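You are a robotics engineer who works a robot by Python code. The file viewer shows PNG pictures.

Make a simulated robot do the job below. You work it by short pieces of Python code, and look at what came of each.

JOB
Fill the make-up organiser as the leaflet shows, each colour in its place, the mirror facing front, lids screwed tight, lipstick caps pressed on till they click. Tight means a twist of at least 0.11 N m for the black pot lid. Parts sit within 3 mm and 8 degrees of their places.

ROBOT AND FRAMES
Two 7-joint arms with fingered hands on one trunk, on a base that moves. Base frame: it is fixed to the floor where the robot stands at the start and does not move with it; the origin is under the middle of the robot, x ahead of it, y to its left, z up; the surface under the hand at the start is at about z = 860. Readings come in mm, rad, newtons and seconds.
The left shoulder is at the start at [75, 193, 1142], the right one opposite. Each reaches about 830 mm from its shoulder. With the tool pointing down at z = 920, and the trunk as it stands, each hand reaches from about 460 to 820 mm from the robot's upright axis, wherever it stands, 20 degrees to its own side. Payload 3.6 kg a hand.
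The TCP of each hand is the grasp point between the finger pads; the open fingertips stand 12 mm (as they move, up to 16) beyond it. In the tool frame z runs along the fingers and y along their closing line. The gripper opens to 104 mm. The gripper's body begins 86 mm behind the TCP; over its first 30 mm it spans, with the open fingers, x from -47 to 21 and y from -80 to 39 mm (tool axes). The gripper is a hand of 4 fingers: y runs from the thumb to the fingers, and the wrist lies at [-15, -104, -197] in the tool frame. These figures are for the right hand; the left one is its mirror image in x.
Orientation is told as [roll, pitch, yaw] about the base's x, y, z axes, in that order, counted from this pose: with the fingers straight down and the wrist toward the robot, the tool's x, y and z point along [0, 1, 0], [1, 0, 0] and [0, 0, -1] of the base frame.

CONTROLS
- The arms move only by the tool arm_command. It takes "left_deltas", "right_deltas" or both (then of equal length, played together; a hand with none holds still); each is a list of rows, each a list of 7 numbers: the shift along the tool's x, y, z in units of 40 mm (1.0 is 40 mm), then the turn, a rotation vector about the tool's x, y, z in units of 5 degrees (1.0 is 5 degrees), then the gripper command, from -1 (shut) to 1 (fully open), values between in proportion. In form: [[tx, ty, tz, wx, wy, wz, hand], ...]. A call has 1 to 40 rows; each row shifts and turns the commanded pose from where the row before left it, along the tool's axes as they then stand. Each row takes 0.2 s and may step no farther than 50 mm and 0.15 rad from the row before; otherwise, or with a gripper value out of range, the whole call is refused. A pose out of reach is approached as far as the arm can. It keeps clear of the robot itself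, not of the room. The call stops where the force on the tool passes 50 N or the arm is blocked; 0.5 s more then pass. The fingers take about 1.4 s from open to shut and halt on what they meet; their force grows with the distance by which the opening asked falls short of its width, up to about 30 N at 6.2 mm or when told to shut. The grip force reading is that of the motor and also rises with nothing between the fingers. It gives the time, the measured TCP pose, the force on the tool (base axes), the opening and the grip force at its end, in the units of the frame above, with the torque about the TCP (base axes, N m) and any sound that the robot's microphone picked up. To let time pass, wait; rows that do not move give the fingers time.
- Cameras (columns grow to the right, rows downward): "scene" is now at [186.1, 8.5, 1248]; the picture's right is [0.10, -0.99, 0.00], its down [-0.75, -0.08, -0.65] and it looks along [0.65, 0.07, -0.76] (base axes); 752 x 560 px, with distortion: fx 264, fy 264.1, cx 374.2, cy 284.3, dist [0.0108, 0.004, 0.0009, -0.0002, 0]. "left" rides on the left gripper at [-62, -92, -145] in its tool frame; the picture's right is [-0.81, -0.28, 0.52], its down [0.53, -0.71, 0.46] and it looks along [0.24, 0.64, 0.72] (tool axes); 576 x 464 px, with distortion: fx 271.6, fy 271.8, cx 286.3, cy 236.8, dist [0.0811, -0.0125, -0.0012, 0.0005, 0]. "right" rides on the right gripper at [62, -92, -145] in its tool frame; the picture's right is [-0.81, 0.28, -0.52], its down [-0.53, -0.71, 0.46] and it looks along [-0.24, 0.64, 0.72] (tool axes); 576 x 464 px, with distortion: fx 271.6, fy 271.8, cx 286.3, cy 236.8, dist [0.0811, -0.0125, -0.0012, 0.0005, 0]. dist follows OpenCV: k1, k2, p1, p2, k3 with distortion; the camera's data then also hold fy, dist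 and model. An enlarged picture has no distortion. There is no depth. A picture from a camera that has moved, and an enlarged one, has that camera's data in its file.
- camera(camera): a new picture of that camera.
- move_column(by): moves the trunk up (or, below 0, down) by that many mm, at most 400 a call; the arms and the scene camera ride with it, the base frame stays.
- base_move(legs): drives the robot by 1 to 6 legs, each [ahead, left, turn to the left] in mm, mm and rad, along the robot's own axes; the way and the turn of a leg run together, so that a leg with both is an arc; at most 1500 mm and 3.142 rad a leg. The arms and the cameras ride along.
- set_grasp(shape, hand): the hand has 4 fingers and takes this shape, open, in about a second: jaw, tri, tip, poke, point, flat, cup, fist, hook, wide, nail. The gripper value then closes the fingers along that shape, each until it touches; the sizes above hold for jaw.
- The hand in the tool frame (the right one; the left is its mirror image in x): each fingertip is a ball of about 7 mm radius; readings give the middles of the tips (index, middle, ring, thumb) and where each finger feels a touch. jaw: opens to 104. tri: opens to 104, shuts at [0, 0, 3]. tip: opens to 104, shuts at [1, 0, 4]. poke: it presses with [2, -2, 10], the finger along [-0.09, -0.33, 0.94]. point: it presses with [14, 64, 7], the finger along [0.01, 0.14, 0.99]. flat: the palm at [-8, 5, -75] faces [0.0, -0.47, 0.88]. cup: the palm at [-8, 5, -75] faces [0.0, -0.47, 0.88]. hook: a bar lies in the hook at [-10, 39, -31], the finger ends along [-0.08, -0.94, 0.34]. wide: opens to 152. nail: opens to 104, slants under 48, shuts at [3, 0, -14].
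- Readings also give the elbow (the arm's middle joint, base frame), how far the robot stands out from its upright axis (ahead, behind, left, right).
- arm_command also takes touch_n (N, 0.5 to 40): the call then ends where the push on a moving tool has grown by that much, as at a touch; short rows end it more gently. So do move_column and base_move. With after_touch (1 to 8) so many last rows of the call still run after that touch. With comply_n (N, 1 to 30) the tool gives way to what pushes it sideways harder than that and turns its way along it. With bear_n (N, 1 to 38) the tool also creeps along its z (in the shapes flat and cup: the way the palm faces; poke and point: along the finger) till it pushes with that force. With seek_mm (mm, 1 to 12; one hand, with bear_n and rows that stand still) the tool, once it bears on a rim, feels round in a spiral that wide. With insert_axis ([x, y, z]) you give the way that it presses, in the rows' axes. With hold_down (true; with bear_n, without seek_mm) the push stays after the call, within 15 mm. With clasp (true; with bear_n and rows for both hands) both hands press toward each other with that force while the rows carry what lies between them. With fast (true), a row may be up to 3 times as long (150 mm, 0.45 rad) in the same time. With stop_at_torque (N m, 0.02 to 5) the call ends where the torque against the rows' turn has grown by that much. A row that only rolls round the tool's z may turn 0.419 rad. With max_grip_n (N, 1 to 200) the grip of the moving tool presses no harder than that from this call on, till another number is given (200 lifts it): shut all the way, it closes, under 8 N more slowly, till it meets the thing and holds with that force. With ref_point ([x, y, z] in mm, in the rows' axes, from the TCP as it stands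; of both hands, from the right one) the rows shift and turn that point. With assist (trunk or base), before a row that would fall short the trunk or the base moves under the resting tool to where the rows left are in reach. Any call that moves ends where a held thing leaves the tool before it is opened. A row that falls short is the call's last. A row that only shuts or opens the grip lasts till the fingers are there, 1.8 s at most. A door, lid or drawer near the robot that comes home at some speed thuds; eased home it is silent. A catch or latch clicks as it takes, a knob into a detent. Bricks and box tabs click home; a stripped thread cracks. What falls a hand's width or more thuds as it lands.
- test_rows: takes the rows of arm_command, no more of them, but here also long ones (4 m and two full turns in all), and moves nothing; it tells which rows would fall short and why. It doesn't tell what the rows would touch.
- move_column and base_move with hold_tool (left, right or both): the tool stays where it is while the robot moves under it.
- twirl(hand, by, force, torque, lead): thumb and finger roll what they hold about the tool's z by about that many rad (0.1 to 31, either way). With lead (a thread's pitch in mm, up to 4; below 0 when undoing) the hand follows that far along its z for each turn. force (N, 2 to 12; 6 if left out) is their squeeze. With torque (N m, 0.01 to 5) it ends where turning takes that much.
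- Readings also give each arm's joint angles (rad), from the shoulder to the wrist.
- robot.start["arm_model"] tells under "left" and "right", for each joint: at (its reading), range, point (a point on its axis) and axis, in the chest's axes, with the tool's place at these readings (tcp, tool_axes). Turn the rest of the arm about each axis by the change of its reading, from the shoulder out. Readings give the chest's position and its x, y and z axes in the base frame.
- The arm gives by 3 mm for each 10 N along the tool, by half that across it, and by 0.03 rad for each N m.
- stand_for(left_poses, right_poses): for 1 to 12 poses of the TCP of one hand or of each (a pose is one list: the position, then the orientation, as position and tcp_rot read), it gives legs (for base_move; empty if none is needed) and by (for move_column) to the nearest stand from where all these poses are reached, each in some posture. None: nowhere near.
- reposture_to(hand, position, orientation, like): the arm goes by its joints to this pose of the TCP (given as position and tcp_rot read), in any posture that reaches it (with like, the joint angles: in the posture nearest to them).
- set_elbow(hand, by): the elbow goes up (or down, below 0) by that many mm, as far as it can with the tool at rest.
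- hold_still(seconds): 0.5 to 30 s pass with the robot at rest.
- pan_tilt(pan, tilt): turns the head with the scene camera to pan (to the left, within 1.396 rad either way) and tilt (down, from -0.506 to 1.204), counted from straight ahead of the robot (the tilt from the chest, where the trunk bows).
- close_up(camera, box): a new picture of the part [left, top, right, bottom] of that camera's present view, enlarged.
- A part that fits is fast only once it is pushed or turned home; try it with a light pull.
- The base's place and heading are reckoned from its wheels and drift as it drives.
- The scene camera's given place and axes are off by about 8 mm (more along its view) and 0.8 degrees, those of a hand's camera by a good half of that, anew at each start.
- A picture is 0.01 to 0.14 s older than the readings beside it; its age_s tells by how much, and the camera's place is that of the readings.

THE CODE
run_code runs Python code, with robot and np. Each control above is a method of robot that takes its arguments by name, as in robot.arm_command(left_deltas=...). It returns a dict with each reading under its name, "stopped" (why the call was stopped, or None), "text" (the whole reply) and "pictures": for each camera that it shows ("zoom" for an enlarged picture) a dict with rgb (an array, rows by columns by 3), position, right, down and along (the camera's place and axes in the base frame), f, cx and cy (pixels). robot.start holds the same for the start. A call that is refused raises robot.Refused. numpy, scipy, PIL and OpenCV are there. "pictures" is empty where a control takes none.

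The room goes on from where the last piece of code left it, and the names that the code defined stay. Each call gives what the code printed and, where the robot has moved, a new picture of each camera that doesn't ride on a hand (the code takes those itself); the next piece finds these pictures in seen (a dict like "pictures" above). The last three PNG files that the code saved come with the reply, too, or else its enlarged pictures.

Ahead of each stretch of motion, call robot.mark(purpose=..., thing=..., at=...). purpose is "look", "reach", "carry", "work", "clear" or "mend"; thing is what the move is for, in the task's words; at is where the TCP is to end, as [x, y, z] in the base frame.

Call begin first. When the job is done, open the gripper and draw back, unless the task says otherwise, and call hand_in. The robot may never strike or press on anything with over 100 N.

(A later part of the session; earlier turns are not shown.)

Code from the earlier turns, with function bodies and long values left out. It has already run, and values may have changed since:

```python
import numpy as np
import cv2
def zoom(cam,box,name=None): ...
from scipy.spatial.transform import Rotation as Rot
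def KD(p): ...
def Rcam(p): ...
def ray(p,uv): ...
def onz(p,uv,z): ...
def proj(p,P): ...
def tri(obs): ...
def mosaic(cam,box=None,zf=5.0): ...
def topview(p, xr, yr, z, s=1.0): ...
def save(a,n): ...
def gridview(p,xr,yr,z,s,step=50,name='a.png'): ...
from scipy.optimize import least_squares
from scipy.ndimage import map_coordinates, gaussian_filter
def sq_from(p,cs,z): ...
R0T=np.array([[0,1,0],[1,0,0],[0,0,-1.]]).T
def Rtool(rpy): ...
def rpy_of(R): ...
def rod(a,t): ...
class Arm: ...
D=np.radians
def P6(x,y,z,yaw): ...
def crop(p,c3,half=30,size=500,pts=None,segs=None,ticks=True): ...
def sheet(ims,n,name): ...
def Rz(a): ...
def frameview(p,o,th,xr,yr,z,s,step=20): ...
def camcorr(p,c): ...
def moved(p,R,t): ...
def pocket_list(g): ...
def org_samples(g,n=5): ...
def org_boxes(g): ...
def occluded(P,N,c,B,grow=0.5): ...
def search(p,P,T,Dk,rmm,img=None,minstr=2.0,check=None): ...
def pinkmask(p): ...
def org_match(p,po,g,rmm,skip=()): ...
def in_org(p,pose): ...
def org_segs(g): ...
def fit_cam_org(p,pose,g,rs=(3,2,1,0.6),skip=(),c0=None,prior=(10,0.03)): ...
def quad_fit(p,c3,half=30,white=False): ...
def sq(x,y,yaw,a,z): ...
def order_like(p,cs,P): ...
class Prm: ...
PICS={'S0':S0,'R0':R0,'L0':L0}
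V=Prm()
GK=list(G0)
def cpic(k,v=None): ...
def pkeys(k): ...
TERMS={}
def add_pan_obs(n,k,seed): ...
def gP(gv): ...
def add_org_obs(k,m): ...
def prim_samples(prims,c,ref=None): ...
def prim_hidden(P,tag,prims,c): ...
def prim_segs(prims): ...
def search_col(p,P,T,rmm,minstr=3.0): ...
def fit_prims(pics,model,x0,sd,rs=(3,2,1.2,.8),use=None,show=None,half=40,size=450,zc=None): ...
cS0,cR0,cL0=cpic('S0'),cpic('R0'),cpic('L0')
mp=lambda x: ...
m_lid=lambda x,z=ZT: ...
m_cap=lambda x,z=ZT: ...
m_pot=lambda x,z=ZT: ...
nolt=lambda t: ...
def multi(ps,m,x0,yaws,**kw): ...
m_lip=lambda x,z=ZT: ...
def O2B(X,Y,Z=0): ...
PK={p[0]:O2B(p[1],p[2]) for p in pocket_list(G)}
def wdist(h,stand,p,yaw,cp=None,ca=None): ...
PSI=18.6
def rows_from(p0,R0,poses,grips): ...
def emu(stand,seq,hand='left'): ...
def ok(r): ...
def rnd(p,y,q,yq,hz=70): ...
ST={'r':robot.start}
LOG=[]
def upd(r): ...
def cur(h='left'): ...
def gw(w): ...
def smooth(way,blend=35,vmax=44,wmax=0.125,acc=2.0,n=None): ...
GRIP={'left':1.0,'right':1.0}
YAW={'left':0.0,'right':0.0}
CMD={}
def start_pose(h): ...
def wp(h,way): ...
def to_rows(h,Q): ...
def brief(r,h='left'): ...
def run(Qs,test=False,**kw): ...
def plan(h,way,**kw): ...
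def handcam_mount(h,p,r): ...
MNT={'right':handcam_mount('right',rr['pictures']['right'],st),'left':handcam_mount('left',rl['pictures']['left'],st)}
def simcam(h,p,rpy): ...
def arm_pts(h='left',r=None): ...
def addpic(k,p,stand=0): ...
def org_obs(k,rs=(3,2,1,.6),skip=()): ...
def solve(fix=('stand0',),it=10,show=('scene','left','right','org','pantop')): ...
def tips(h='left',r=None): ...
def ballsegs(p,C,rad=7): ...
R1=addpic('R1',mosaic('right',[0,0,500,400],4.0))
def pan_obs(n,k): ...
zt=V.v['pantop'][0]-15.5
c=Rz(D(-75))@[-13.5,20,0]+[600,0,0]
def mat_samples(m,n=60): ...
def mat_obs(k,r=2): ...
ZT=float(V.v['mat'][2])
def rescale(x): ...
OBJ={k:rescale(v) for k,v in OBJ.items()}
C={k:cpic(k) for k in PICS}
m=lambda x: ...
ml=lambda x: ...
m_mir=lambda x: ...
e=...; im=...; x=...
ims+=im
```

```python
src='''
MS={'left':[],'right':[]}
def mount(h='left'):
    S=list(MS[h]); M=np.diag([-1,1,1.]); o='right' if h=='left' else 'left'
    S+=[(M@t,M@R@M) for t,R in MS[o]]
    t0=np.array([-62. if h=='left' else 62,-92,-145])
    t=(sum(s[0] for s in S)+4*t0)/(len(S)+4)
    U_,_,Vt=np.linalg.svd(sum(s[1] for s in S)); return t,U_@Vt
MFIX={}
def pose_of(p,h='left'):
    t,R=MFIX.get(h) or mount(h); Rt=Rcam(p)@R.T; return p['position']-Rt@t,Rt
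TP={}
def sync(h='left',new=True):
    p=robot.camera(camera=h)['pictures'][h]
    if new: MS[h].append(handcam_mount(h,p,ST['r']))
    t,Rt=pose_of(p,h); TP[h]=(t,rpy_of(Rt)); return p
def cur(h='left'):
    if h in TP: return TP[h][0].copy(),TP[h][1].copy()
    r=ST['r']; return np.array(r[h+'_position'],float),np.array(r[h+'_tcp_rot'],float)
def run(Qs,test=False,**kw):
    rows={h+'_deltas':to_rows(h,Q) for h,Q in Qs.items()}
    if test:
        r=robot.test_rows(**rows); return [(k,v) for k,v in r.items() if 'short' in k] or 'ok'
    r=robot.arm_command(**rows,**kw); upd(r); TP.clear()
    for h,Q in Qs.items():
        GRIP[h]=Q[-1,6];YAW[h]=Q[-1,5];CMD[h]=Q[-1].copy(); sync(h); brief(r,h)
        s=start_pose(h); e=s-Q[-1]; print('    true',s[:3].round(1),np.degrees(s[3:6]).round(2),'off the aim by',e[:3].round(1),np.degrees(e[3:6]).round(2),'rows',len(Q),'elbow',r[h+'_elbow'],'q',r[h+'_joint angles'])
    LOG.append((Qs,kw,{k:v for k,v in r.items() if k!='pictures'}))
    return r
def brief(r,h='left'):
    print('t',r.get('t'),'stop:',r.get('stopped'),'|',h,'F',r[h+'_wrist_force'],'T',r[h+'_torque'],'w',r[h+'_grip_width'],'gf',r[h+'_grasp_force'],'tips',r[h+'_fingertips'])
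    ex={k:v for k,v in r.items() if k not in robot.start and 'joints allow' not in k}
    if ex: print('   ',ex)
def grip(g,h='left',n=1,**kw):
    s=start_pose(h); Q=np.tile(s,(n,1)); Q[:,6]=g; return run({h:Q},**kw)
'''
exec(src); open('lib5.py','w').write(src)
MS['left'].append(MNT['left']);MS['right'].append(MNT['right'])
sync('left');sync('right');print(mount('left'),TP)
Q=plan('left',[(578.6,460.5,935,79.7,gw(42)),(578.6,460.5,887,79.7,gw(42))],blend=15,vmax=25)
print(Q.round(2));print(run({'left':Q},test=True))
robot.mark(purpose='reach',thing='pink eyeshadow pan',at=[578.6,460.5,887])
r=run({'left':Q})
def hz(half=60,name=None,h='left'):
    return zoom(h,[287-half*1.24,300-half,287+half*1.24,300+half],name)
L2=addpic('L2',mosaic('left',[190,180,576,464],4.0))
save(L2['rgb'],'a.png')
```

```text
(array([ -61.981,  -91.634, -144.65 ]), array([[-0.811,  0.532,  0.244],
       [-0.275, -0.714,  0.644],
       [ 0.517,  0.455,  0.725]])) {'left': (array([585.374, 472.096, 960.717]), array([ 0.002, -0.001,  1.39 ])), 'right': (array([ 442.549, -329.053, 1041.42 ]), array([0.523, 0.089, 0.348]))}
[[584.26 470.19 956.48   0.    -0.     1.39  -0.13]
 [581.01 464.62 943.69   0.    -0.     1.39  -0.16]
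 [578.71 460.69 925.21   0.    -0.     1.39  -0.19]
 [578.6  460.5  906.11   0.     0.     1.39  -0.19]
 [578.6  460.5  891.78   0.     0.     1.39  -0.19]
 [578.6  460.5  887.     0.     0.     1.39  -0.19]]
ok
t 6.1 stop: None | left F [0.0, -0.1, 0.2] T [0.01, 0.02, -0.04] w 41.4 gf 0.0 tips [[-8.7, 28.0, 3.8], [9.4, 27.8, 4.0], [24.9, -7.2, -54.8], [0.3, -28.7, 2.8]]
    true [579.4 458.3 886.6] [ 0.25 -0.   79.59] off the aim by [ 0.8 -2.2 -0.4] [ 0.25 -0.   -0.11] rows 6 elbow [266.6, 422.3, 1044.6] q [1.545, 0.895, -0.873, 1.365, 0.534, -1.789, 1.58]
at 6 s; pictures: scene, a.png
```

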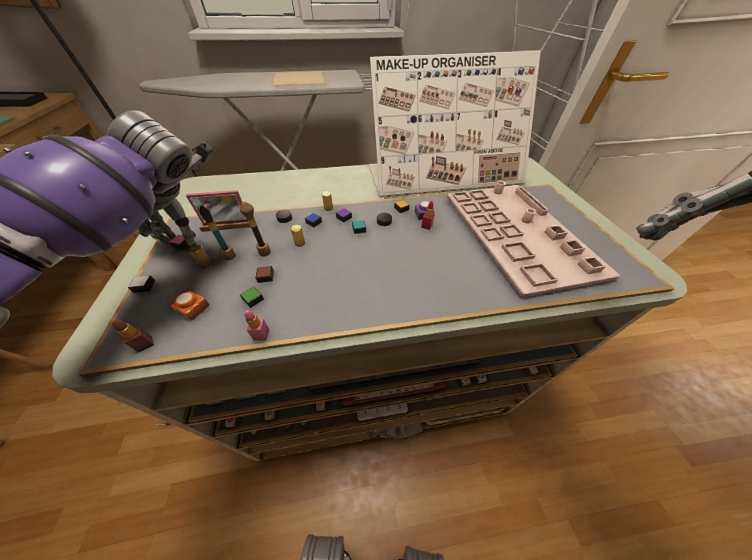

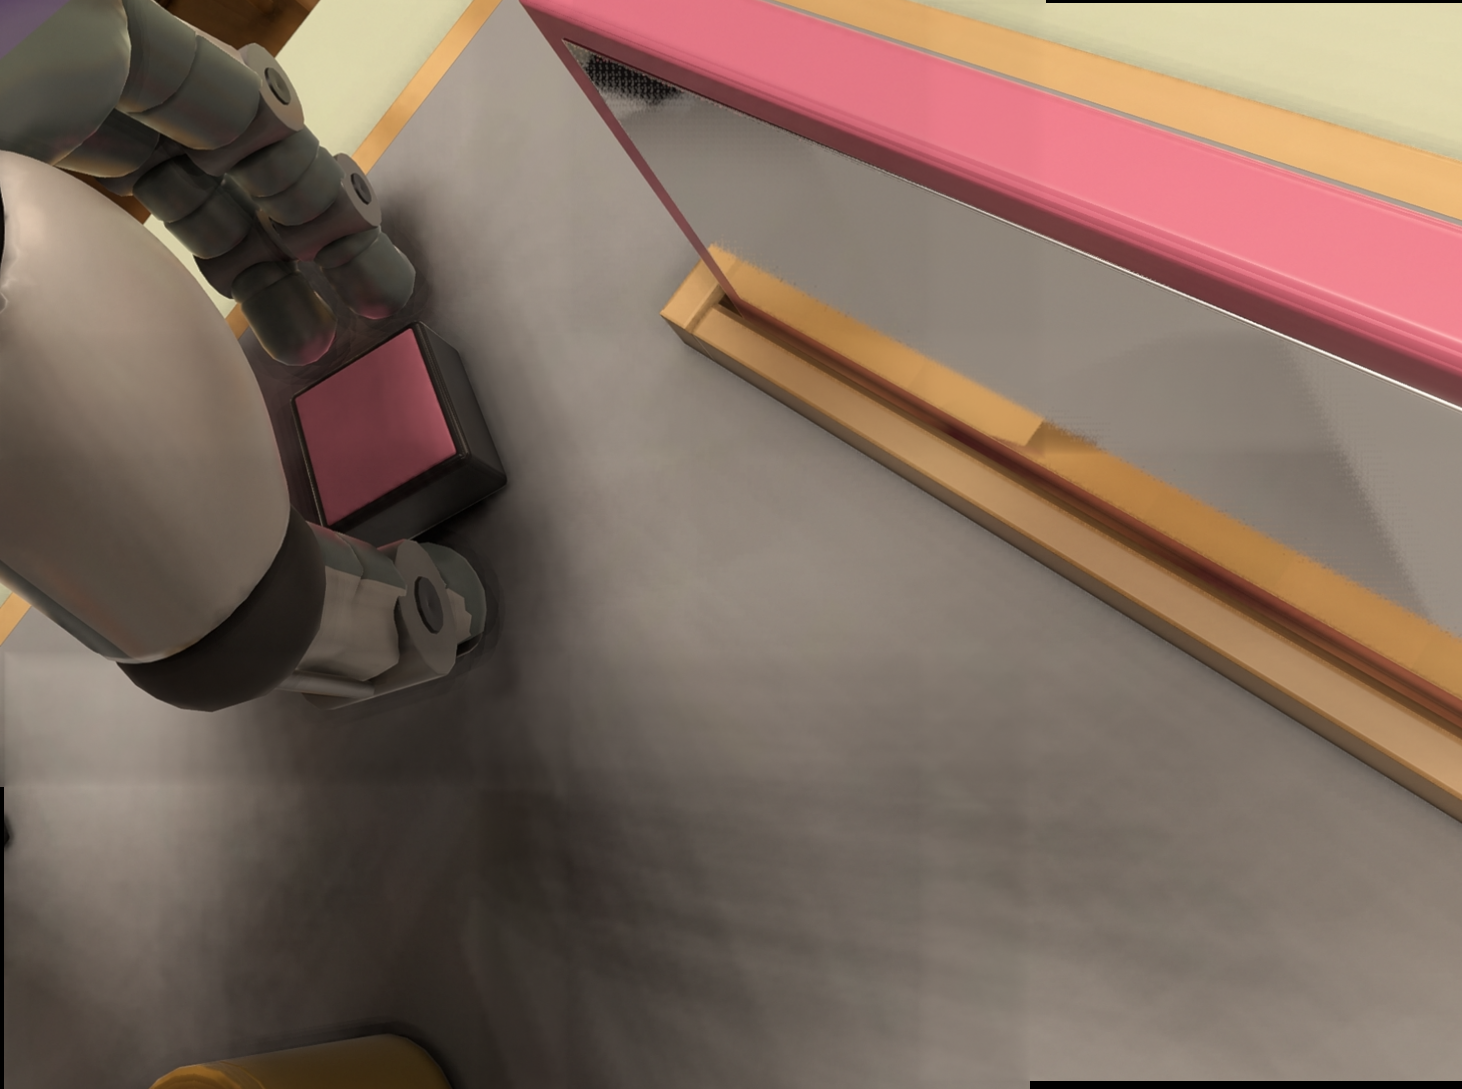

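```python
print(ST['r']['left_position'],ST['r']['left_tcp_rot'],arm_pts()[1],ST['r']['chest position'],ST['r']['robot x, y, heading'])
q=cpic('L2');cs=quad_fit(q,[*V.v['pink'][:2],V.v['pantop'][0]]);print(sq_from(q,cs,V.v['pantop'][0]))
pan_obs('pink','L2');print(mat_obs('L2',1.5));solve(show=('scene','left','right','org','pantop','mat','pink','jL2','jL1'))
print(V.res[list(TERMS).index(('pink','L2'))])
```

```text
[579.0, 458.4, 886.8] [0.004, 0.0, 1.39] [579.229 459.065 886.019] [58.4, 1.2, 1152.4] [-0.4, -4.0, -0.001]
(array([578.511, 460.39 , 886.888]), np.float64(-8.561011740028755), array([24.747, 25.14 , 24.915, 21.619]))
pink L2 [574.589 467.207 876.   ] -8.6 [26.894 27.25  27.168 23.007]
9
scene [ 1.943 -2.572  1.725 -0.003 -0.002 -0.007] +- [0.738 1.093 1.033 0.001 0.001 0.001]
left [-0.143 -0.582  3.079 -0.001 -0.002 -0.005] +- [0.734 0.829 0.89  0.001 0.001 0.001]
right [-3.553 -3.176  4.753  0.011  0.001  0.   ] +- [1.034 1.077 0.946 0.001 0.001 0.001]
org [ 691.08  -263.322  887.547    3.471] +- [1.144 0.818 1.131 0.001]
pantop [886.953  12.31 ] +- [1.127 0.02 ]
mat [615.905  19.014 871.605  -1.298 487.628 184.79 ] +- [0.719 0.594 1.132 0.001 0.655 0.251]
pink [578.924 460.544  -0.182] +- [0.484 0.494 0.003]
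jL2 [-0.198  0.112  0.095 -0.    -0.    -0.   ] +- [0.305 0.306 0.365 0.001 0.001 0.001]
jL1 [ 0.199 -0.118  0.086 -0.     0.     0.   ] +- [0.311 0.311 0.348 0.001 0.001 0.001]
{('pink', 'S0'): 1.14, ('yellow', 'R0'): 1.02, ('yellow', 'L0'): 1.06}
[ 20.202 -12.632   0.111   0.577   0.78   -0.374  -1.71    0.339]
at 6 s; pictures: none, as the robot has not moved
```

```python
robot.mark(purpose='reach',thing='pink eyeshadow pan',at=[578.9,460.5,887])
s=start_pose('left');Q=np.tile(s,(2,1));Q[:,:3]=[578.9,460.3,886.8];Q[0,6]=gw(35);Q[1,6]=-1
r=run({'left':Q},max_grip_n=10)
hz(60,'a.png');
```

```text
t 7.3 stop: None | left F [-0.1, -0.8, -0.1] T [-0.01, 0.01, 0.03] w 24.0 gf 9.6 tips [[-9.2, 17.3, 3.3], [8.0, 17.9, 3.2], [25.7, -7.4, -56.4], [0.7, -21.6, 1.7]]
    {'left_touch': [[-7.7, 12.1, 3.7], [8.9, 13.3, 3.7], None, [-0.1, -14.9, 2.7]]}
    true [579.  460.2 887. ] [ 0.28  0.09 79.58] off the aim by [ 0.1 -0.1  0.2] [ 0.03  0.1  -0.01] rows 2 elbow [266.3, 423.9, 1047.1] q [1.545, 0.897, -0.871, 1.363, 0.534, -1.785, 1.576]
at 7 s; pictures: scene, a.png
```

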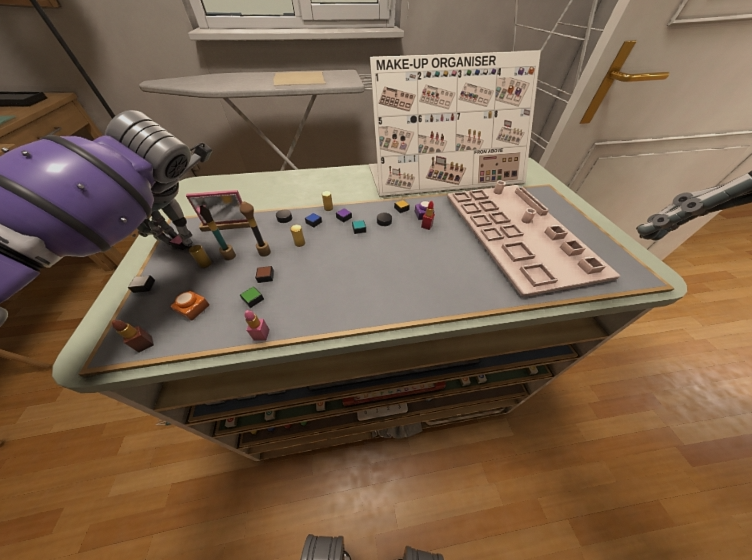

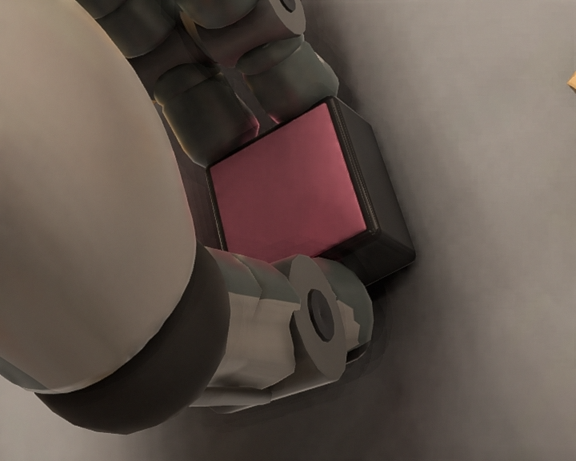

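```python
Q=plan('left',[(579,460,1030,72),(590,250,1030,32)],blend=45)
print(Q[:,:3].round().tolist());print(run({'left':Q},test=True))
robot.mark(purpose='carry',thing='pink eyeshadow pan',at=[822,-195,905])
r=run({'left':Q})
L3=addpic('L3',mosaic('left',[230,60,576,464],4.0))
r=upd(robot.base_move(legs=[[170,-201,float(D(-10))]]));TP.clear();print(r['text'])
sync('left');sync('right');print(TP)
save(robot.camera(camera='left')['pictures']['left']['rgb'],'a.png')
save(robot.camera(camera='right')['pictures']['right']['rgb'],'b.png')
```

```text
[[579.0, 460.0, 897.0], [579.0, 460.0, 928.0], [579.0, 460.0, 969.0], [579.0, 455.0, 1010.0], [581.0, 426.0, 1029.0], [583.0, 391.0, 1030.0], [584.0, 356.0, 1030.0], [586.0, 320.0, 1030.0], [588.0, 285.0, 1030.0], [590.0, 259.0, 1030.0], [590.0, 250.0, 1030.0]]
ok
t 10.0 stop: None | left F [-0.8, -0.6, 0.5] T [0.01, 0.0, -0.04] w 22.5 gf 9.9 tips [[-9.2, 17.3, 3.3], [9.0, 18.5, 3.7], [25.6, -4.9, -64.9], [0.0, -19.6, 2.6]]
    {'left_touch': [[-8.8, 12.1, 3.3], [8.7, 13.4, 3.1], None, [0.3, -14.6, 2.8]]}
    true [ 585.9  248.5 1029.1] [-0.2  -0.47 32.29] off the aim by [-4.1 -1.5 -0.9] [-0.2  -0.47  0.29] rows 11 elbow [311.9, 394.5, 1094.5] q [1.826, 0.771, -0.925, 1.785, 0.77, -1.895, 1.21]
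t: 12.7
left_position: [770.0, -76.7, 1028.6]
left_tcp_rot: [-0.007, -0.008, 0.394]
left_wrist_force: [0.3, 0.4, 0.3]
left_torque: [0.0, 0.0, 0.02]
left_grip_width: 21.9
left_grasp_force: 9.7
left_shape: tri
left_fingertips: [[-7.8, 17.5, 3.7], [8.9, 18.0, 3.3], [24.6, -4.6, -65.8], [0.3, -20.9, 2.4]]
left_touch: [[-8.3, 11.6, 3.7], [8.8, 12.6, 2.8], -, [0.6, -15.9, 3.1]]
left_joint angles: [1.824, 0.771, -0.925, 1.785, 0.77, -1.895, 1.21]
left_elbow: [523.0, 113.0, 1093.9]
right_position: [527.7, -620.9, 1042.8]
right_tcp_rot: [0.522, 0.09, 0.177]
right_wrist_force: [0.0, 0.1, -0.9]
right_torque: [-0.01, 0.02, -0.01]
right_grip_width: 103.5
right_grasp_force: 0.1
right_shape: jaw
right_fingertips: [[5.7, 57.9, 3.2], [-11.3, 58.6, 4.1], [-28.0, 58.6, 0.1], [0.2, -59.4, 2.2]]
right_joint angles: [1.052, 1.396, -0.161, 1.763, -1.175, 1.405, -2.995]
right_elbow: [191.7, -736.7, 1104.8]
trunk travel left (down, up): [-375.0, 161.0]
robot x, y, heading: [147.7, -217.5, -0.168]
stands out: [634.0, 266.0, 471.0, 584.0]
chest position: [206.4, -231.4, 1151.9]
chest axes: [[0.8528, -0.1477, -0.501], [0.1708, 0.9853, 0.0003], [0.4936, -0.0858, 0.8654]]
head pan, tilt: [0.101, 0.857]
{'left': (array([ 769.179,  -75.903, 1028.502]), array([-0.005, -0.006,  0.396])), 'right': (array([ 530.055, -621.48 , 1040.45 ]), array([0.522, 0.09 , 0.175]))}
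at 13 s; pictures: scene, a.png, b.png
```

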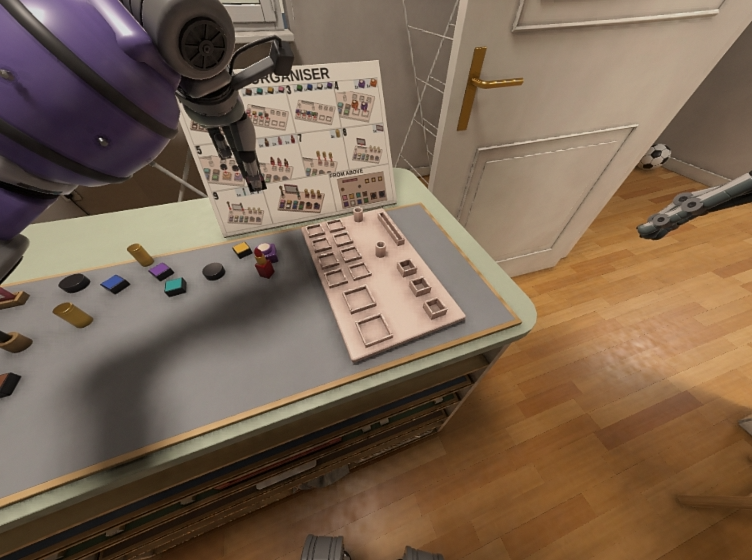

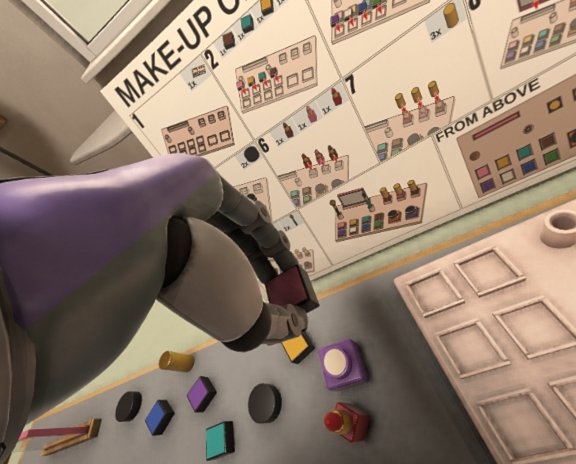

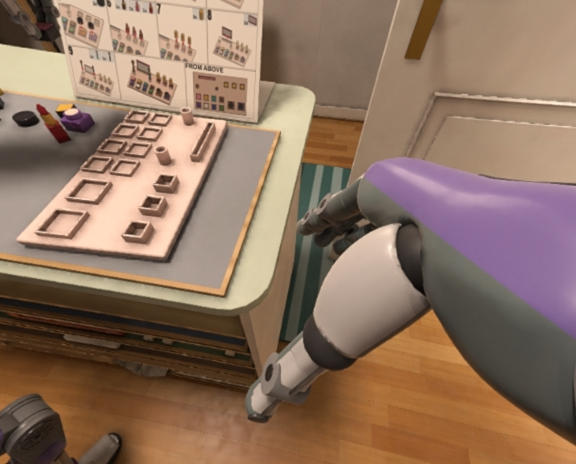

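```python
V.add('stand1',np.zeros(3),[30,30,.05])
S2=addpic('S2',mosaic('scene',[0,190,540,420],5.5),1)
R2=addpic('R2',mosaic('right',[0,80,300,310],5.0),1)
L4=addpic('L4',mosaic('left',[100,180,576,464],4.0),1)
G=dict(zip(GK,V.v['g']))
ims=[crop(in_org(cpic(k),V.v['org']),[0,0,0],190,600,segs=org_segs(G)) for k in('S2','R2','L4')]
sheet(ims,3,'a.png')
```

```text
Traceback (most recent call last):
  File "code36", line 7, in <module>
    ims=[crop(in_org(cpic(k),V.v['org']),[0,0,0],190,600,segs=org_segs(G)) for k in('S2','R2','L4')]
         ~~~~^^^^^^^^^^^^^^^^^^^^^^^^^^^^^^^^^^^^^^^^^^^^^^^^^^^^^^^^^^^^^
  File "code10", line 14, in crop
    stp=[k for k in(10,20,50,100,200) if k*s>55][0]
        ~~~~~~~~~~~~~~~~~~~~~~~~~~~~~~~~~~~~~~~~^^^
IndexError: list index out of range
at 13 s; pictures: 306_zoom.png, 307_zoom.png, 308_zoom.png
```

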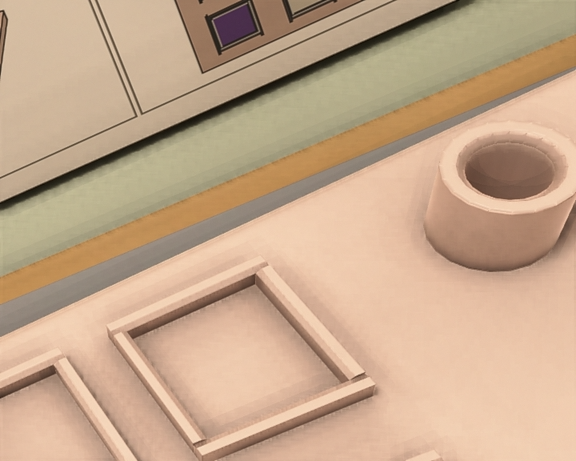

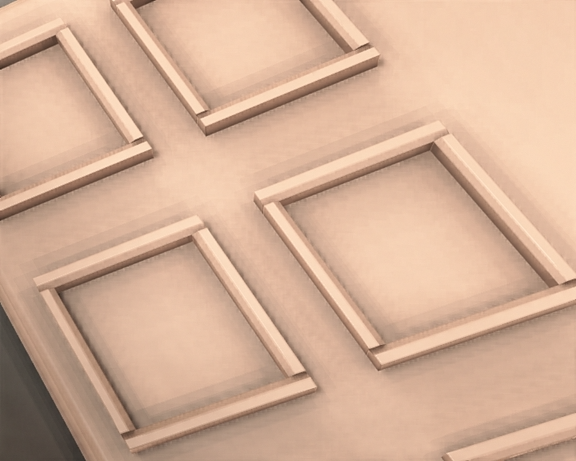

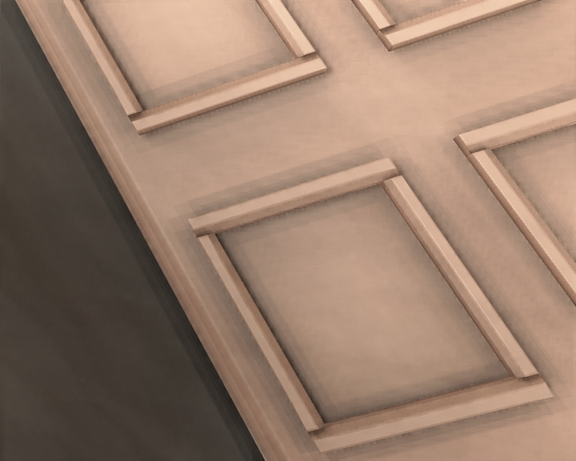

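```python
ims=[crop(in_org(cpic(k),V.v['org']),c,hf,600,segs=org_segs(G),ticks=False) for k,c,hf in(('S2',[0,0,0],190),('R2',[0,0,0],190),('L4',[-100,-40,0],90))]
sheet(ims,3,'a.png')
```

```text
at 13 s; pictures: a.png
```

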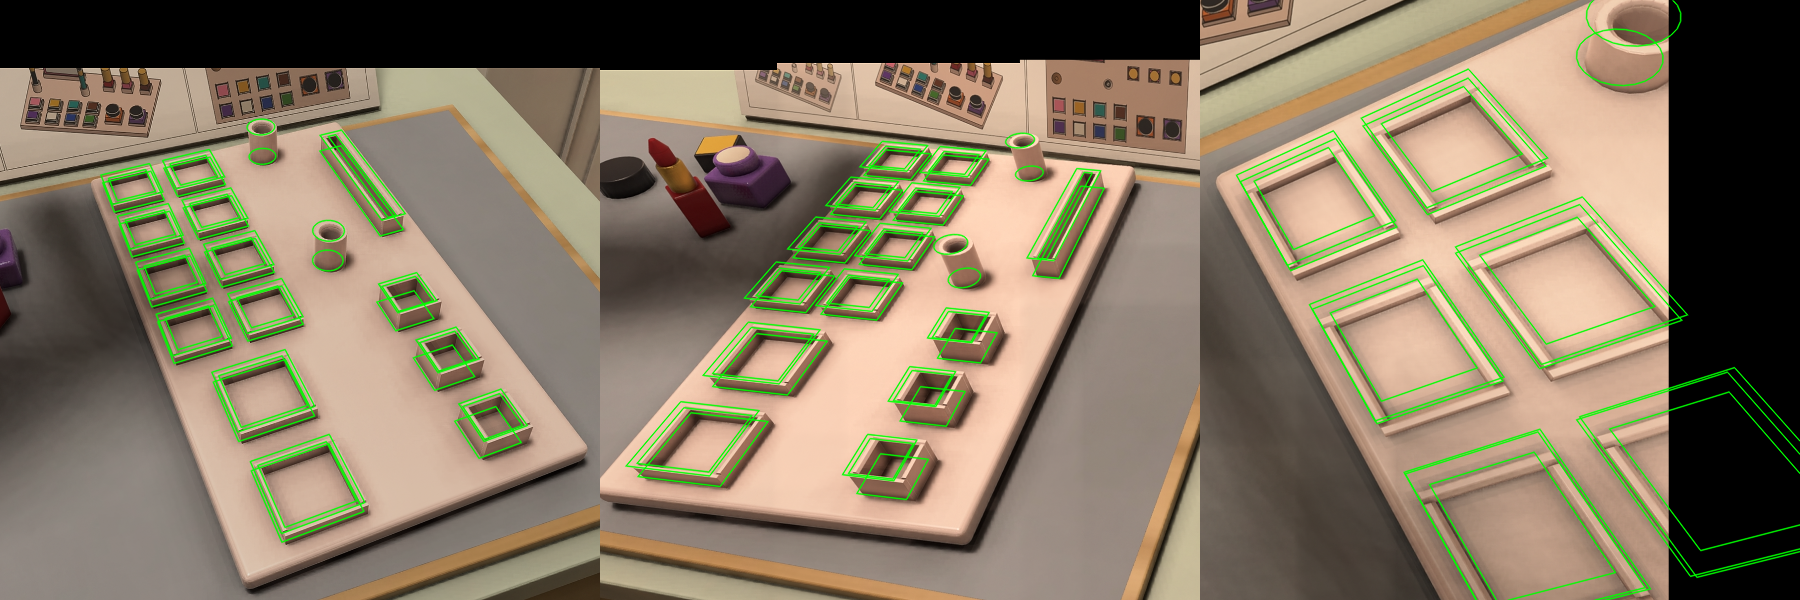

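```python
src='''
def pan_samples(x,y,yaw,a,z,n=9):
    P=[];T=[];Dk=[];R=Rz(yaw)
    for i,j in((1,0),(0,1),(-1,0),(0,-1)):
        t=np.array([-j,i,0.]);nn=np.array([i,j,0.]);s=np.linspace(-.8,.8,n)
        P.append(nn*a+s[:,None]*t*a);T.append(np.tile(t,(n,1)));Dk.append(np.tile(nn,(n,1)))
    return np.vstack(P)@R.T+[x,y,z],np.vstack(T)@R.T,np.vstack(Dk)@R.T
def pan_match(q,P,T,Dk,r,white=False):
    c3=P.mean(0);u=proj(q,c3)[0];H,W=q['rgb'].shape[:2];d=(c3-q['position'])@Rcam(q)[:,2]
    if d<30 or not(5<u[0]<W-5 and 5<u[1]<H-5): return None
    h=int(35*q['f']/d*1.5);x0,y0=max(0,int(u[0])-h),max(0,int(u[1])-h)
    im=q['rgb'][y0:int(u[1])+h,x0:int(u[0])+h].astype(np.float32);s=dict(q);s['cx']=q['cx']-x0;s['cy']=q['cy']-y0
    ui=np.round(u-[x0,y0]).astype(int);c=np.median(im[ui[1]-3:ui[1]+4,ui[0]-3:ui[0]+4].reshape(-1,3),0)
    nt=np.array([1.1,1,0.9]);nt/=np.linalg.norm(nt);ch=c if white else c-(c@nt)*nt;ch=ch/np.linalg.norm(ch)
    g=im@ch;lv=c@ch
    tgt,n,ok,sc=search(s,P,T,Dk,r,img=g,minstr=max(0.8,0.04*lv))
    at=lambda off:map_coordinates(cv2.GaussianBlur(g,(0,0),1),(tgt+n*(off*sc[:,None]+np.sign(off)*1.0)).T[::-1],order=1,mode='nearest')
    ok&=(at(-1.0)>0.55*lv)&(at(0.7)<0.6*lv)
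    return np.where(ok)[0],tgt[ok]+[x0,y0],n[ok],sc[ok]
def pan_obs(n,k,r=1.5):
    f=lambda v:pan_samples(*v[n],v['pantop'][1],v['pantop'][0])
    m=pan_match(cpic(k),*f(V.v),r,n=='white')
    if m is None or len(m[0])<8: TERMS.pop((n,k),None); return 0
    idx,tgt,nn,sc=m
    TERMS[n,k]=(pkeys(k)+[n,'pantop'],lambda v:((proj(cpic(k,v),f(v)[0][idx])-tgt)*nn).sum(1)/sc/0.3)
    return len(idx)
'''
exec(src);open('lib6.py','w').write(src)
c,m=org_obs('S2',rs=(5,3,2,1,.6));c,m=org_obs('R2',rs=(5,4,3,2,1,.6))
solve(show=('stand1',))
print([org_obs(k,rs=(1.5,1,.6))[0] for k in('S2','R2','L4')],[mat_obs(k,2) for k in('S2','R2','L4','L3')])
print([(n,k,pan_obs(n,k,2)) for n,k in(('pink','L2'),('pink','L1'),('white','L1'),('teal','S2'),('blue','S2'),('purple','S2'),('yellow','S2'),('teal','L4'),('blue','L4'),('purple','L4'),('teal','L3'),('blue','L3'),('purple','L3'),('yellow','L3'))])
solve(show=('scene','left','right','org','pantop','mat','stand1'))
G=dict(zip(GK,V.v['g']));print({k:round(float(v),2) for k,v in G.items()})
for k in PICS: print(k,V.v['j'+k]*[1,1,1,1e3,1e3,1e3])
ims=[crop(in_org(cpic(k),V.v['org']),c,hf,600,segs=org_segs(G),ticks=False) for k,c,hf in(('S2',[0,0,0],190),('R2',[0,0,0],190),('L4',[-120,-40,0],60))]
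sheet(ims,3,'a.png')
```

```text
S2 org [-2.199 -0.902  1.514  0.001  0.001  0.002] 461 0.024
R2 org [-9.017  0.052 -1.292  0.001  0.01   0.004] 482 0.106
stand1 [ 1.765  2.161 -0.003] +- [0.696 0.665 0.001]
{('pink', 'S0'): 1.13, ('yellow', 'R0'): 1.01, ('yellow', 'L0'): 1.06}
S2 org [ 0.101  0.03   0.069  0.    -0.     0.   ] 460 0.015
R2 org [-0.056 -0.052 -0.234 -0.     0.     0.   ] 458 0.034
L4 org [-0.753  0.081  1.953  0.001  0.006 -0.003] 60 0.016
[array([ 0.101,  0.03 ,  0.069,  0.   , -0.   ,  0.   ]), array([-0.056, -0.052, -0.234, -0.   ,  0.   ,  0.   ]), array([-0.753,  0.081,  1.953,  0.001,  0.006, -0.003])] [222, 165, 58, 44]
[('pink', 'L2', 36), ('pink', 'L1', 36), ('white', 'L1', 27), ('teal', 'S2', 36), ('blue', 'S2', 36), ('purple', 'S2', 36), ('yellow', 'S2', 36), ('teal', 'L4', 17), ('blue', 'L4', 32), ('purple', 'L4', 34), ('teal', 'L3', 21), ('blue', 'L3', 36), ('purple', 'L3', 36), ('yellow', 'L3', 0)]
scene [ 1.251 -1.618  2.391 -0.003 -0.001 -0.006] +- [0.646 0.992 0.938 0.001 0.001 0.001]
left [ 0.184  0.513  4.214  0.002 -0.002 -0.006] +- [0.673 0.785 0.786 0.001 0.001 0.001]
right [-4.854 -2.366  4.916  0.011  0.001  0.001] +- [0.929 1.016 0.896 0.001 0.001 0.001]
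org [ 689.33  -262.748  886.267    3.47 ] +- [1.037 0.743 1.046 0.001]
pantop [885.923  12.293] +- [1.045 0.018]
mat [615.117  19.029 870.593  -1.299 487.431 184.658] +- [0.645 0.541 1.045 0.001 0.592 0.227]
stand1 [ 1.619  1.328 -0.003] +- [0.608 0.571 0.001]
{('pink', 'S0'): 1.14, ('yellow', 'R0'): 1.02, ('yellow', 'L0'): 1.09}
{'px': -148.7, 'pdx': 50.1, 'py': -24.3, 'pdy': 46.07, 'pa': 17.3, 'pb': 14.58, 'ph': 6.88, 'ox': 63.7, 'odx': 65.12, 'oy': -48.36, 'oa': 22.31, 'ob': 19.58, 'oh': 8.94, 'lx': 31.68, 'ldx': 50.09, 'ly': 58.79, 'la': 13.77, 'lb': 11.1, 'lh': 15.94, 'mx': -89.95, 'my': 83.43, 'ma': 52.78, 'ma2': 8.91, 'mb': 51.19, 'mb2': 2.97, 'mh': 13.92, 'ch': 1.14, 'b0x': -153.46, 'b1x': -28.32, 'by': 31.55, 'br': 10.07, 'bh': 25.72}
S0 [-0.111  0.215 -0.156  0.115  0.216  0.067]
R0 [ 0.16  -0.483  0.494  0.506  1.45   1.081]
L0 [ 0.148  0.119 -0.586 -1.159  0.66   0.893]
L1 [ 0.26   0.016 -0.145 -0.518  0.334  1.006]
S1 [-0.11   0.124 -0.067 -0.038  0.281  0.148]
R1 [ 0.043  0.465 -0.017  0.353  0.603 -0.71 ]
L2 [-0.203  0.209  0.088 -0.313 -0.153  0.08 ]
L3 [-0.109 -0.365  0.761 -1.1   -0.709 -2.198]
S2 [ 0.233 -0.355  0.233 -0.116 -0.515 -0.292]
R2 [-0.327 -0.043 -0.413 -0.439 -2.009 -0.351]
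L4 [-0.092  0.034 -0.064  3.152 -0.227 -0.01 ]
at 13 s; pictures: a.png
```

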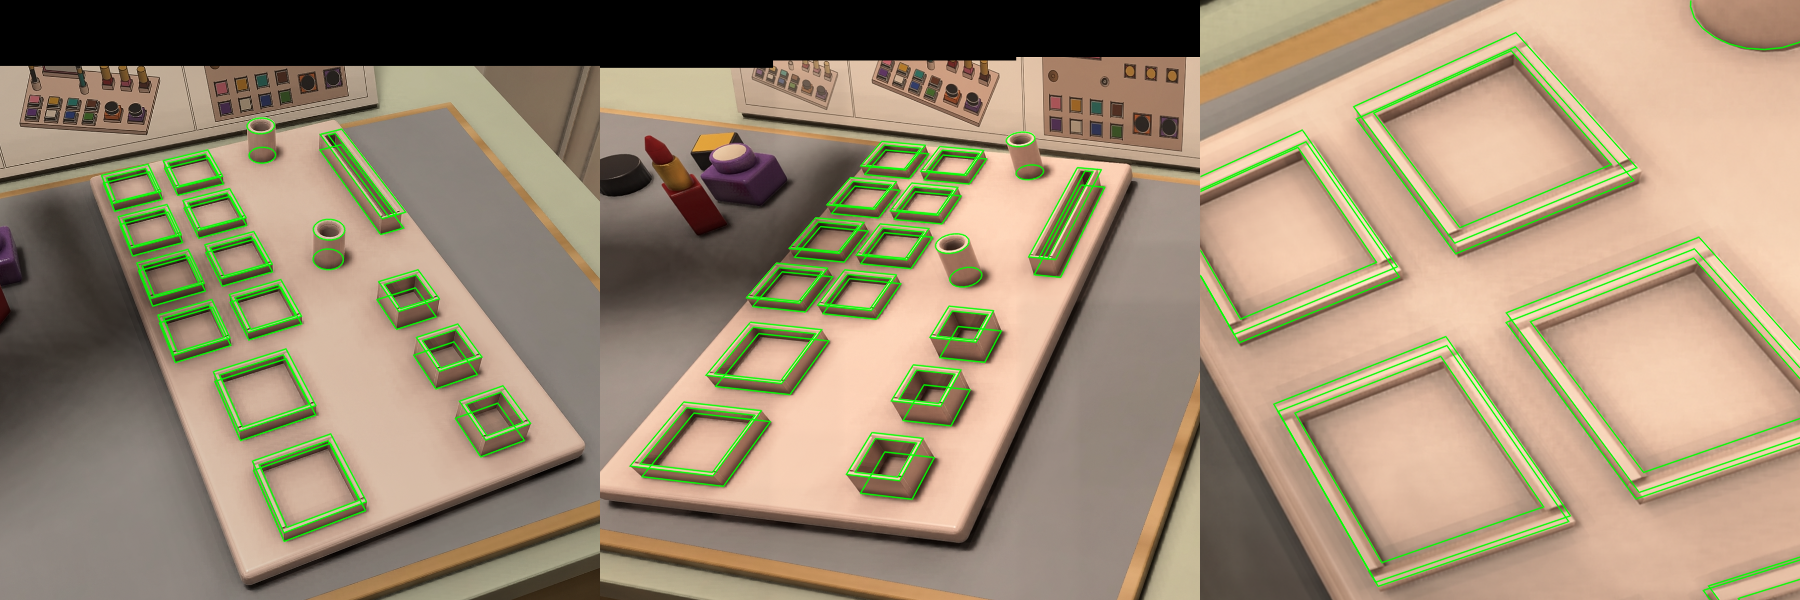

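```python
s1=V.v['stand1'].copy()
def rebase(x):
    ctr=np.array([600,0,0.]);p=Rz(-s1[2])@(np.array([x[0],x[1],0])-ctr-[s1[0],s1[1],0])+ctr;return [p[0],p[1]]+[a-s1[2] for a in x[2:]]
OBJ={k:rebase(v) for k,v in OBJ.items()}
V.v['stand0'][:]=-s1;V.mu['stand0'][:]=-s1;V.v['stand1'][:]=0
for k in PICS: V.sd['j'+k][3:]=.002
def addpic(k,p,stand=1):
    p['stand']=stand;PICS[k]=p;V.add('j'+k,np.zeros(6),[.4,.4,.4,.002,.002,.002]);p['rd']=dict(ST['r']);return p
FIX=('stand1',)
solve(fix=FIX,show=('scene','left','right','org','pantop','mat','stand0'))
def refresh():
    global G,PK,ZT,ZO,PSI
    G=dict(zip(GK,V.v['g']));PK={p[0]:O2B(p[1],p[2]) for p in pocket_list(G)};PK['b0']=O2B(G['b0x'],G['by']);PK['b1']=O2B(G['b1x'],G['by'])
    ZT=V.v['mat'][2];ZO=V.v['org'][2];PSI=np.degrees(V.v['org'][3])-180
refresh();print(PK,PSI)
src='''
def pose6(x): return Rot.from_euler('xyz',x[3:6]).as_matrix(),np.array(x[:3])
def in_obj(p,x):
    R,t=pose6(x); return moved(p,R.T,-R.T@t)
def hand_caps(h='left'):
    t=np.array(ST['r'][h+'_fingertips'],float); th=t[3]; C=[]
    C+=[(th,th+[0,-9,-20],8.5,10.5),(th+[0,-9,-20],[-1,-46,-62],10.5,14),([-1,-46,-62],[2,-52,-105],16,22)]
    for f in t[:2]:
        if f[2]>-15: C+=[(f,f+[0,11,-16],7.5,9),(f+[0,11,-16],f*[1,.6,1]+[0,30,-42],9,10),(f*[1,.6,1]+[0,30,-42],[f[0],25,-85],10,12)]
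        else: C+=[(f,[f[0],25,-25],9,11),([f[0],25,-25],[f[0],25,-85],11,12)]
    C+=[(t[2],[28,25,-25],9,11),([28,25,-25],[28,25,-85],11,12),([12,5,-112],[12,-45,-125],32,35),([12,-45,-125],[15,-104,-197],35,45)]
    P=[];Rr=[]
    for a,b,r0,r1 in C:
        for s in np.linspace(0,1,7): P.append(np.array(a)*(1-s)+np.array(b)*s);Rr.append(r0*(1-s)+r1*s)
    return np.array(P),np.array(Rr)
def hand_hidden(Pw,c,h='left',grow=1.0):
    S,Rr=hand_caps(h);t,rp=cur(h);S=S@Rtool(rp).T+t
    d=c-Pw;L=np.linalg.norm(d,axis=1,keepdims=True);d/=L
    w=S[None]-Pw[:,None];al=np.clip((w*d[:,None]).sum(2),-3,L-45)
    return (np.linalg.norm(w-al[...,None]*d[:,None],axis=2)<Rr+grow).any(1)
def look(cam,c3,half=60):
    """one calibrated close-up about a point"""
    b=robot.camera(camera=cam)['pictures'][cam];q=camcorr(b,V.v[cam]);uv=proj(q,c3)[0];d=(np.array(c3)-q['position'])@Rcam(q)[:,2]
    H,W=b['rgb'].shape[:2]
    if d<30 or not(0<uv[0]<W and 0<uv[1]<H): return None
    hh=max(half*b['f']/d,H/12);hw=hh*W/H;hh=min(hh,H/2);hw=min(hw,W/2)
    u=np.clip(uv[0],hw,W-hw);v=np.clip(uv[1],hh,H-hh)
    z=zoom(cam,[u-hw,v-hh,u+hw,v+hh]);z=camcorr(z,V.v[cam]);z['cam']=cam;return z
def fit_pan6(pics,x0,sd,white=False,rs=(2,1.2,.7),body=True):
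    """x: pose of the middle of the pan's bottom"""
    x=np.array(x0,float);sd=np.array(sd,float);P,T,Dk=pan_samples(0,0,0,V.v['pantop'][1],PANH,n=13);prm=[('b',0,0,0,PANA,PANA,.35,PANH-.8)]
    for r in rs:
        ms=[];R,t=pose6(x)
        for p in pics:
            po=in_obj(p,x);vis=np.where(~hand_hidden(P@R.T+t,p['position'],grow=-1.5))[0]
            m=pan_match(po,P,T,Dk,r,white)
            if m is None: ms.append((P[:0],np.zeros((0,2)),np.zeros((0,2)),np.zeros(0)));continue
            k=np.isin(m[0],vis);A=[P[m[0][k]],m[1][k],m[2][k],m[3][k]]
            if body and r<1.5:
                P2,T2,tag=prim_samples(prm,po['position']);k=np.array([g[1] in('bot','side') for g in tag])&~hand_hidden(P2@R.T+t,p['position'])
                tg,n,ok,sc=search_col(po,P2[k],T2[k],r,minstr=2);A=[np.concatenate([a,b[ok]]) for a,b in zip(A,(P2[k],tg,n,sc))]
            ms.append(A)
        f=lambda x:np.concatenate([((proj(in_obj(p,x),m[0])-m[1])*m[2]).sum(1)/m[3]/0.2 for p,m in zip(pics,ms) if len(m[0])]+[(x-x0)/sd])
        s=least_squares(f,x,loss='cauchy',f_scale=max(1,2*r),x_scale=np.minimum(sd,1));x=s.x
    ims=[crop(in_obj(p,x),[0,0,8],32,500,pts=m[1],segs=prim_segs(prm),ticks=False) for p,m in zip(pics,ms)]
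    return x,[len(m[0]) for m in ms],round(float(np.median(abs(s.fun[:-6]))*.2),3),ims
def rel_tool(x,h='left'):
    t,rp=cur(h);Rt=Rtool(rp);R,p=pose6(x);return Rt.T@R,Rt.T@(p-t)
def from_tool(rel,h='left'):
    t,rp=cur(h);Rt=Rtool(rp);return np.r_[t+Rt@rel[1],Rot.from_matrix(Rt@rel[0]).as_euler('xyz')]
def showrel(rel): print('in hand: at',rel[1].round(2),'turned',np.degrees(Rot.from_matrix(R0T@rel[0]).as_euler('xyz')).round(2))
def tool_for(rel,p,yaw):
    """tool pose that puts the held part upright at p with this yaw (deg)"""
    Rt=Rz(D(yaw))@rel[0].T;r=rpy_of(Rt);r[2]+=2*np.pi*np.round((D(yaw)-r[2])/2/np.pi);return np.array(p)-Rt@rel[1],r
'''
exec(src);open('lib7.py','w').write(src)
PANH=15.3;PANA=13.6
rel=(R0T.T,np.array([0,-1,15.4]));x0=from_tool(rel)
pics=[look(c,x0[:3],30) for c in('left','scene')]
x,n,e,ims=fit_pan6(pics,x0,[2,2,1.5,.05,.05,.05]);print(x,n,e);rel=rel_tool(x);showrel(rel);sheet(ims,2,'a.png')
```

```text
scene [ 1.467 -2.175  2.338 -0.003 -0.002 -0.007] +- [0.682 1.042 0.957 0.001 0.001 0.002]
left [ 0.175  0.217  3.871  0.002 -0.003 -0.006] +- [0.71  0.824 0.799 0.001 0.001 0.001]
right [-4.43  -2.902  4.85   0.01   0.001  0.   ] +- [0.975 1.076 0.905 0.001 0.001 0.001]
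org [ 689.191 -263.864  886.685    3.474] +- [0.72  0.504 1.073 0.002]
pantop [886.352  12.293] +- [1.072 0.018]
mat [613.972  17.639 870.996  -1.295 487.455 184.678] +- [0.611 0.49  1.071 0.002 0.61  0.234]
stand0 [-1.442 -1.488  0.003] +- [0.68  0.605 0.001]
{('pink', 'S0'): 1.02, ('yellow', 'R0'): 1.04, ('yellow', 'L0'): 1.11, ('org', 'L4'): 0.9}
{'pan00': array([ 821.833, -192.391,  886.685]), 'pan01': array([ 774.473, -208.732,  886.685]), 'pan02': array([ 727.114, -225.073,  886.685]), 'pan03': array([ 679.754, -241.415,  886.685]), 'pan10': array([ 806.804, -148.835,  886.685]), 'pan11': array([ 759.444, -165.176,  886.685]), 'pan12': array([ 712.085, -181.517,  886.685]), 'pan13': array([ 664.725, -197.858,  886.685]), 'pot0': array([ 613.191, -238.94 ,  886.685]), 'pot1': array([ 551.626, -260.183,  886.685]), 'lip0': array([ 678.431, -329.79 ,  886.685]), 'lip1': array([ 631.078, -346.129,  886.685]), 'lip2': array([ 583.726, -362.467,  886.685]), 'mir': array([ 801.442, -313.401,  886.685]), 'b0': array([ 844.558, -243.642,  886.685]), 'b1': array([ 726.25 , -284.464,  886.685])} 19.03672155385081
[ 767.654  -76.052 1014.253    0.011    0.007    0.38 ] [45, 24] 0.042
in hand: at [ 0.52 -1.55 14.24] turned [ 0.89  0.74 -0.94]
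at 13 s; pictures: a.png
```

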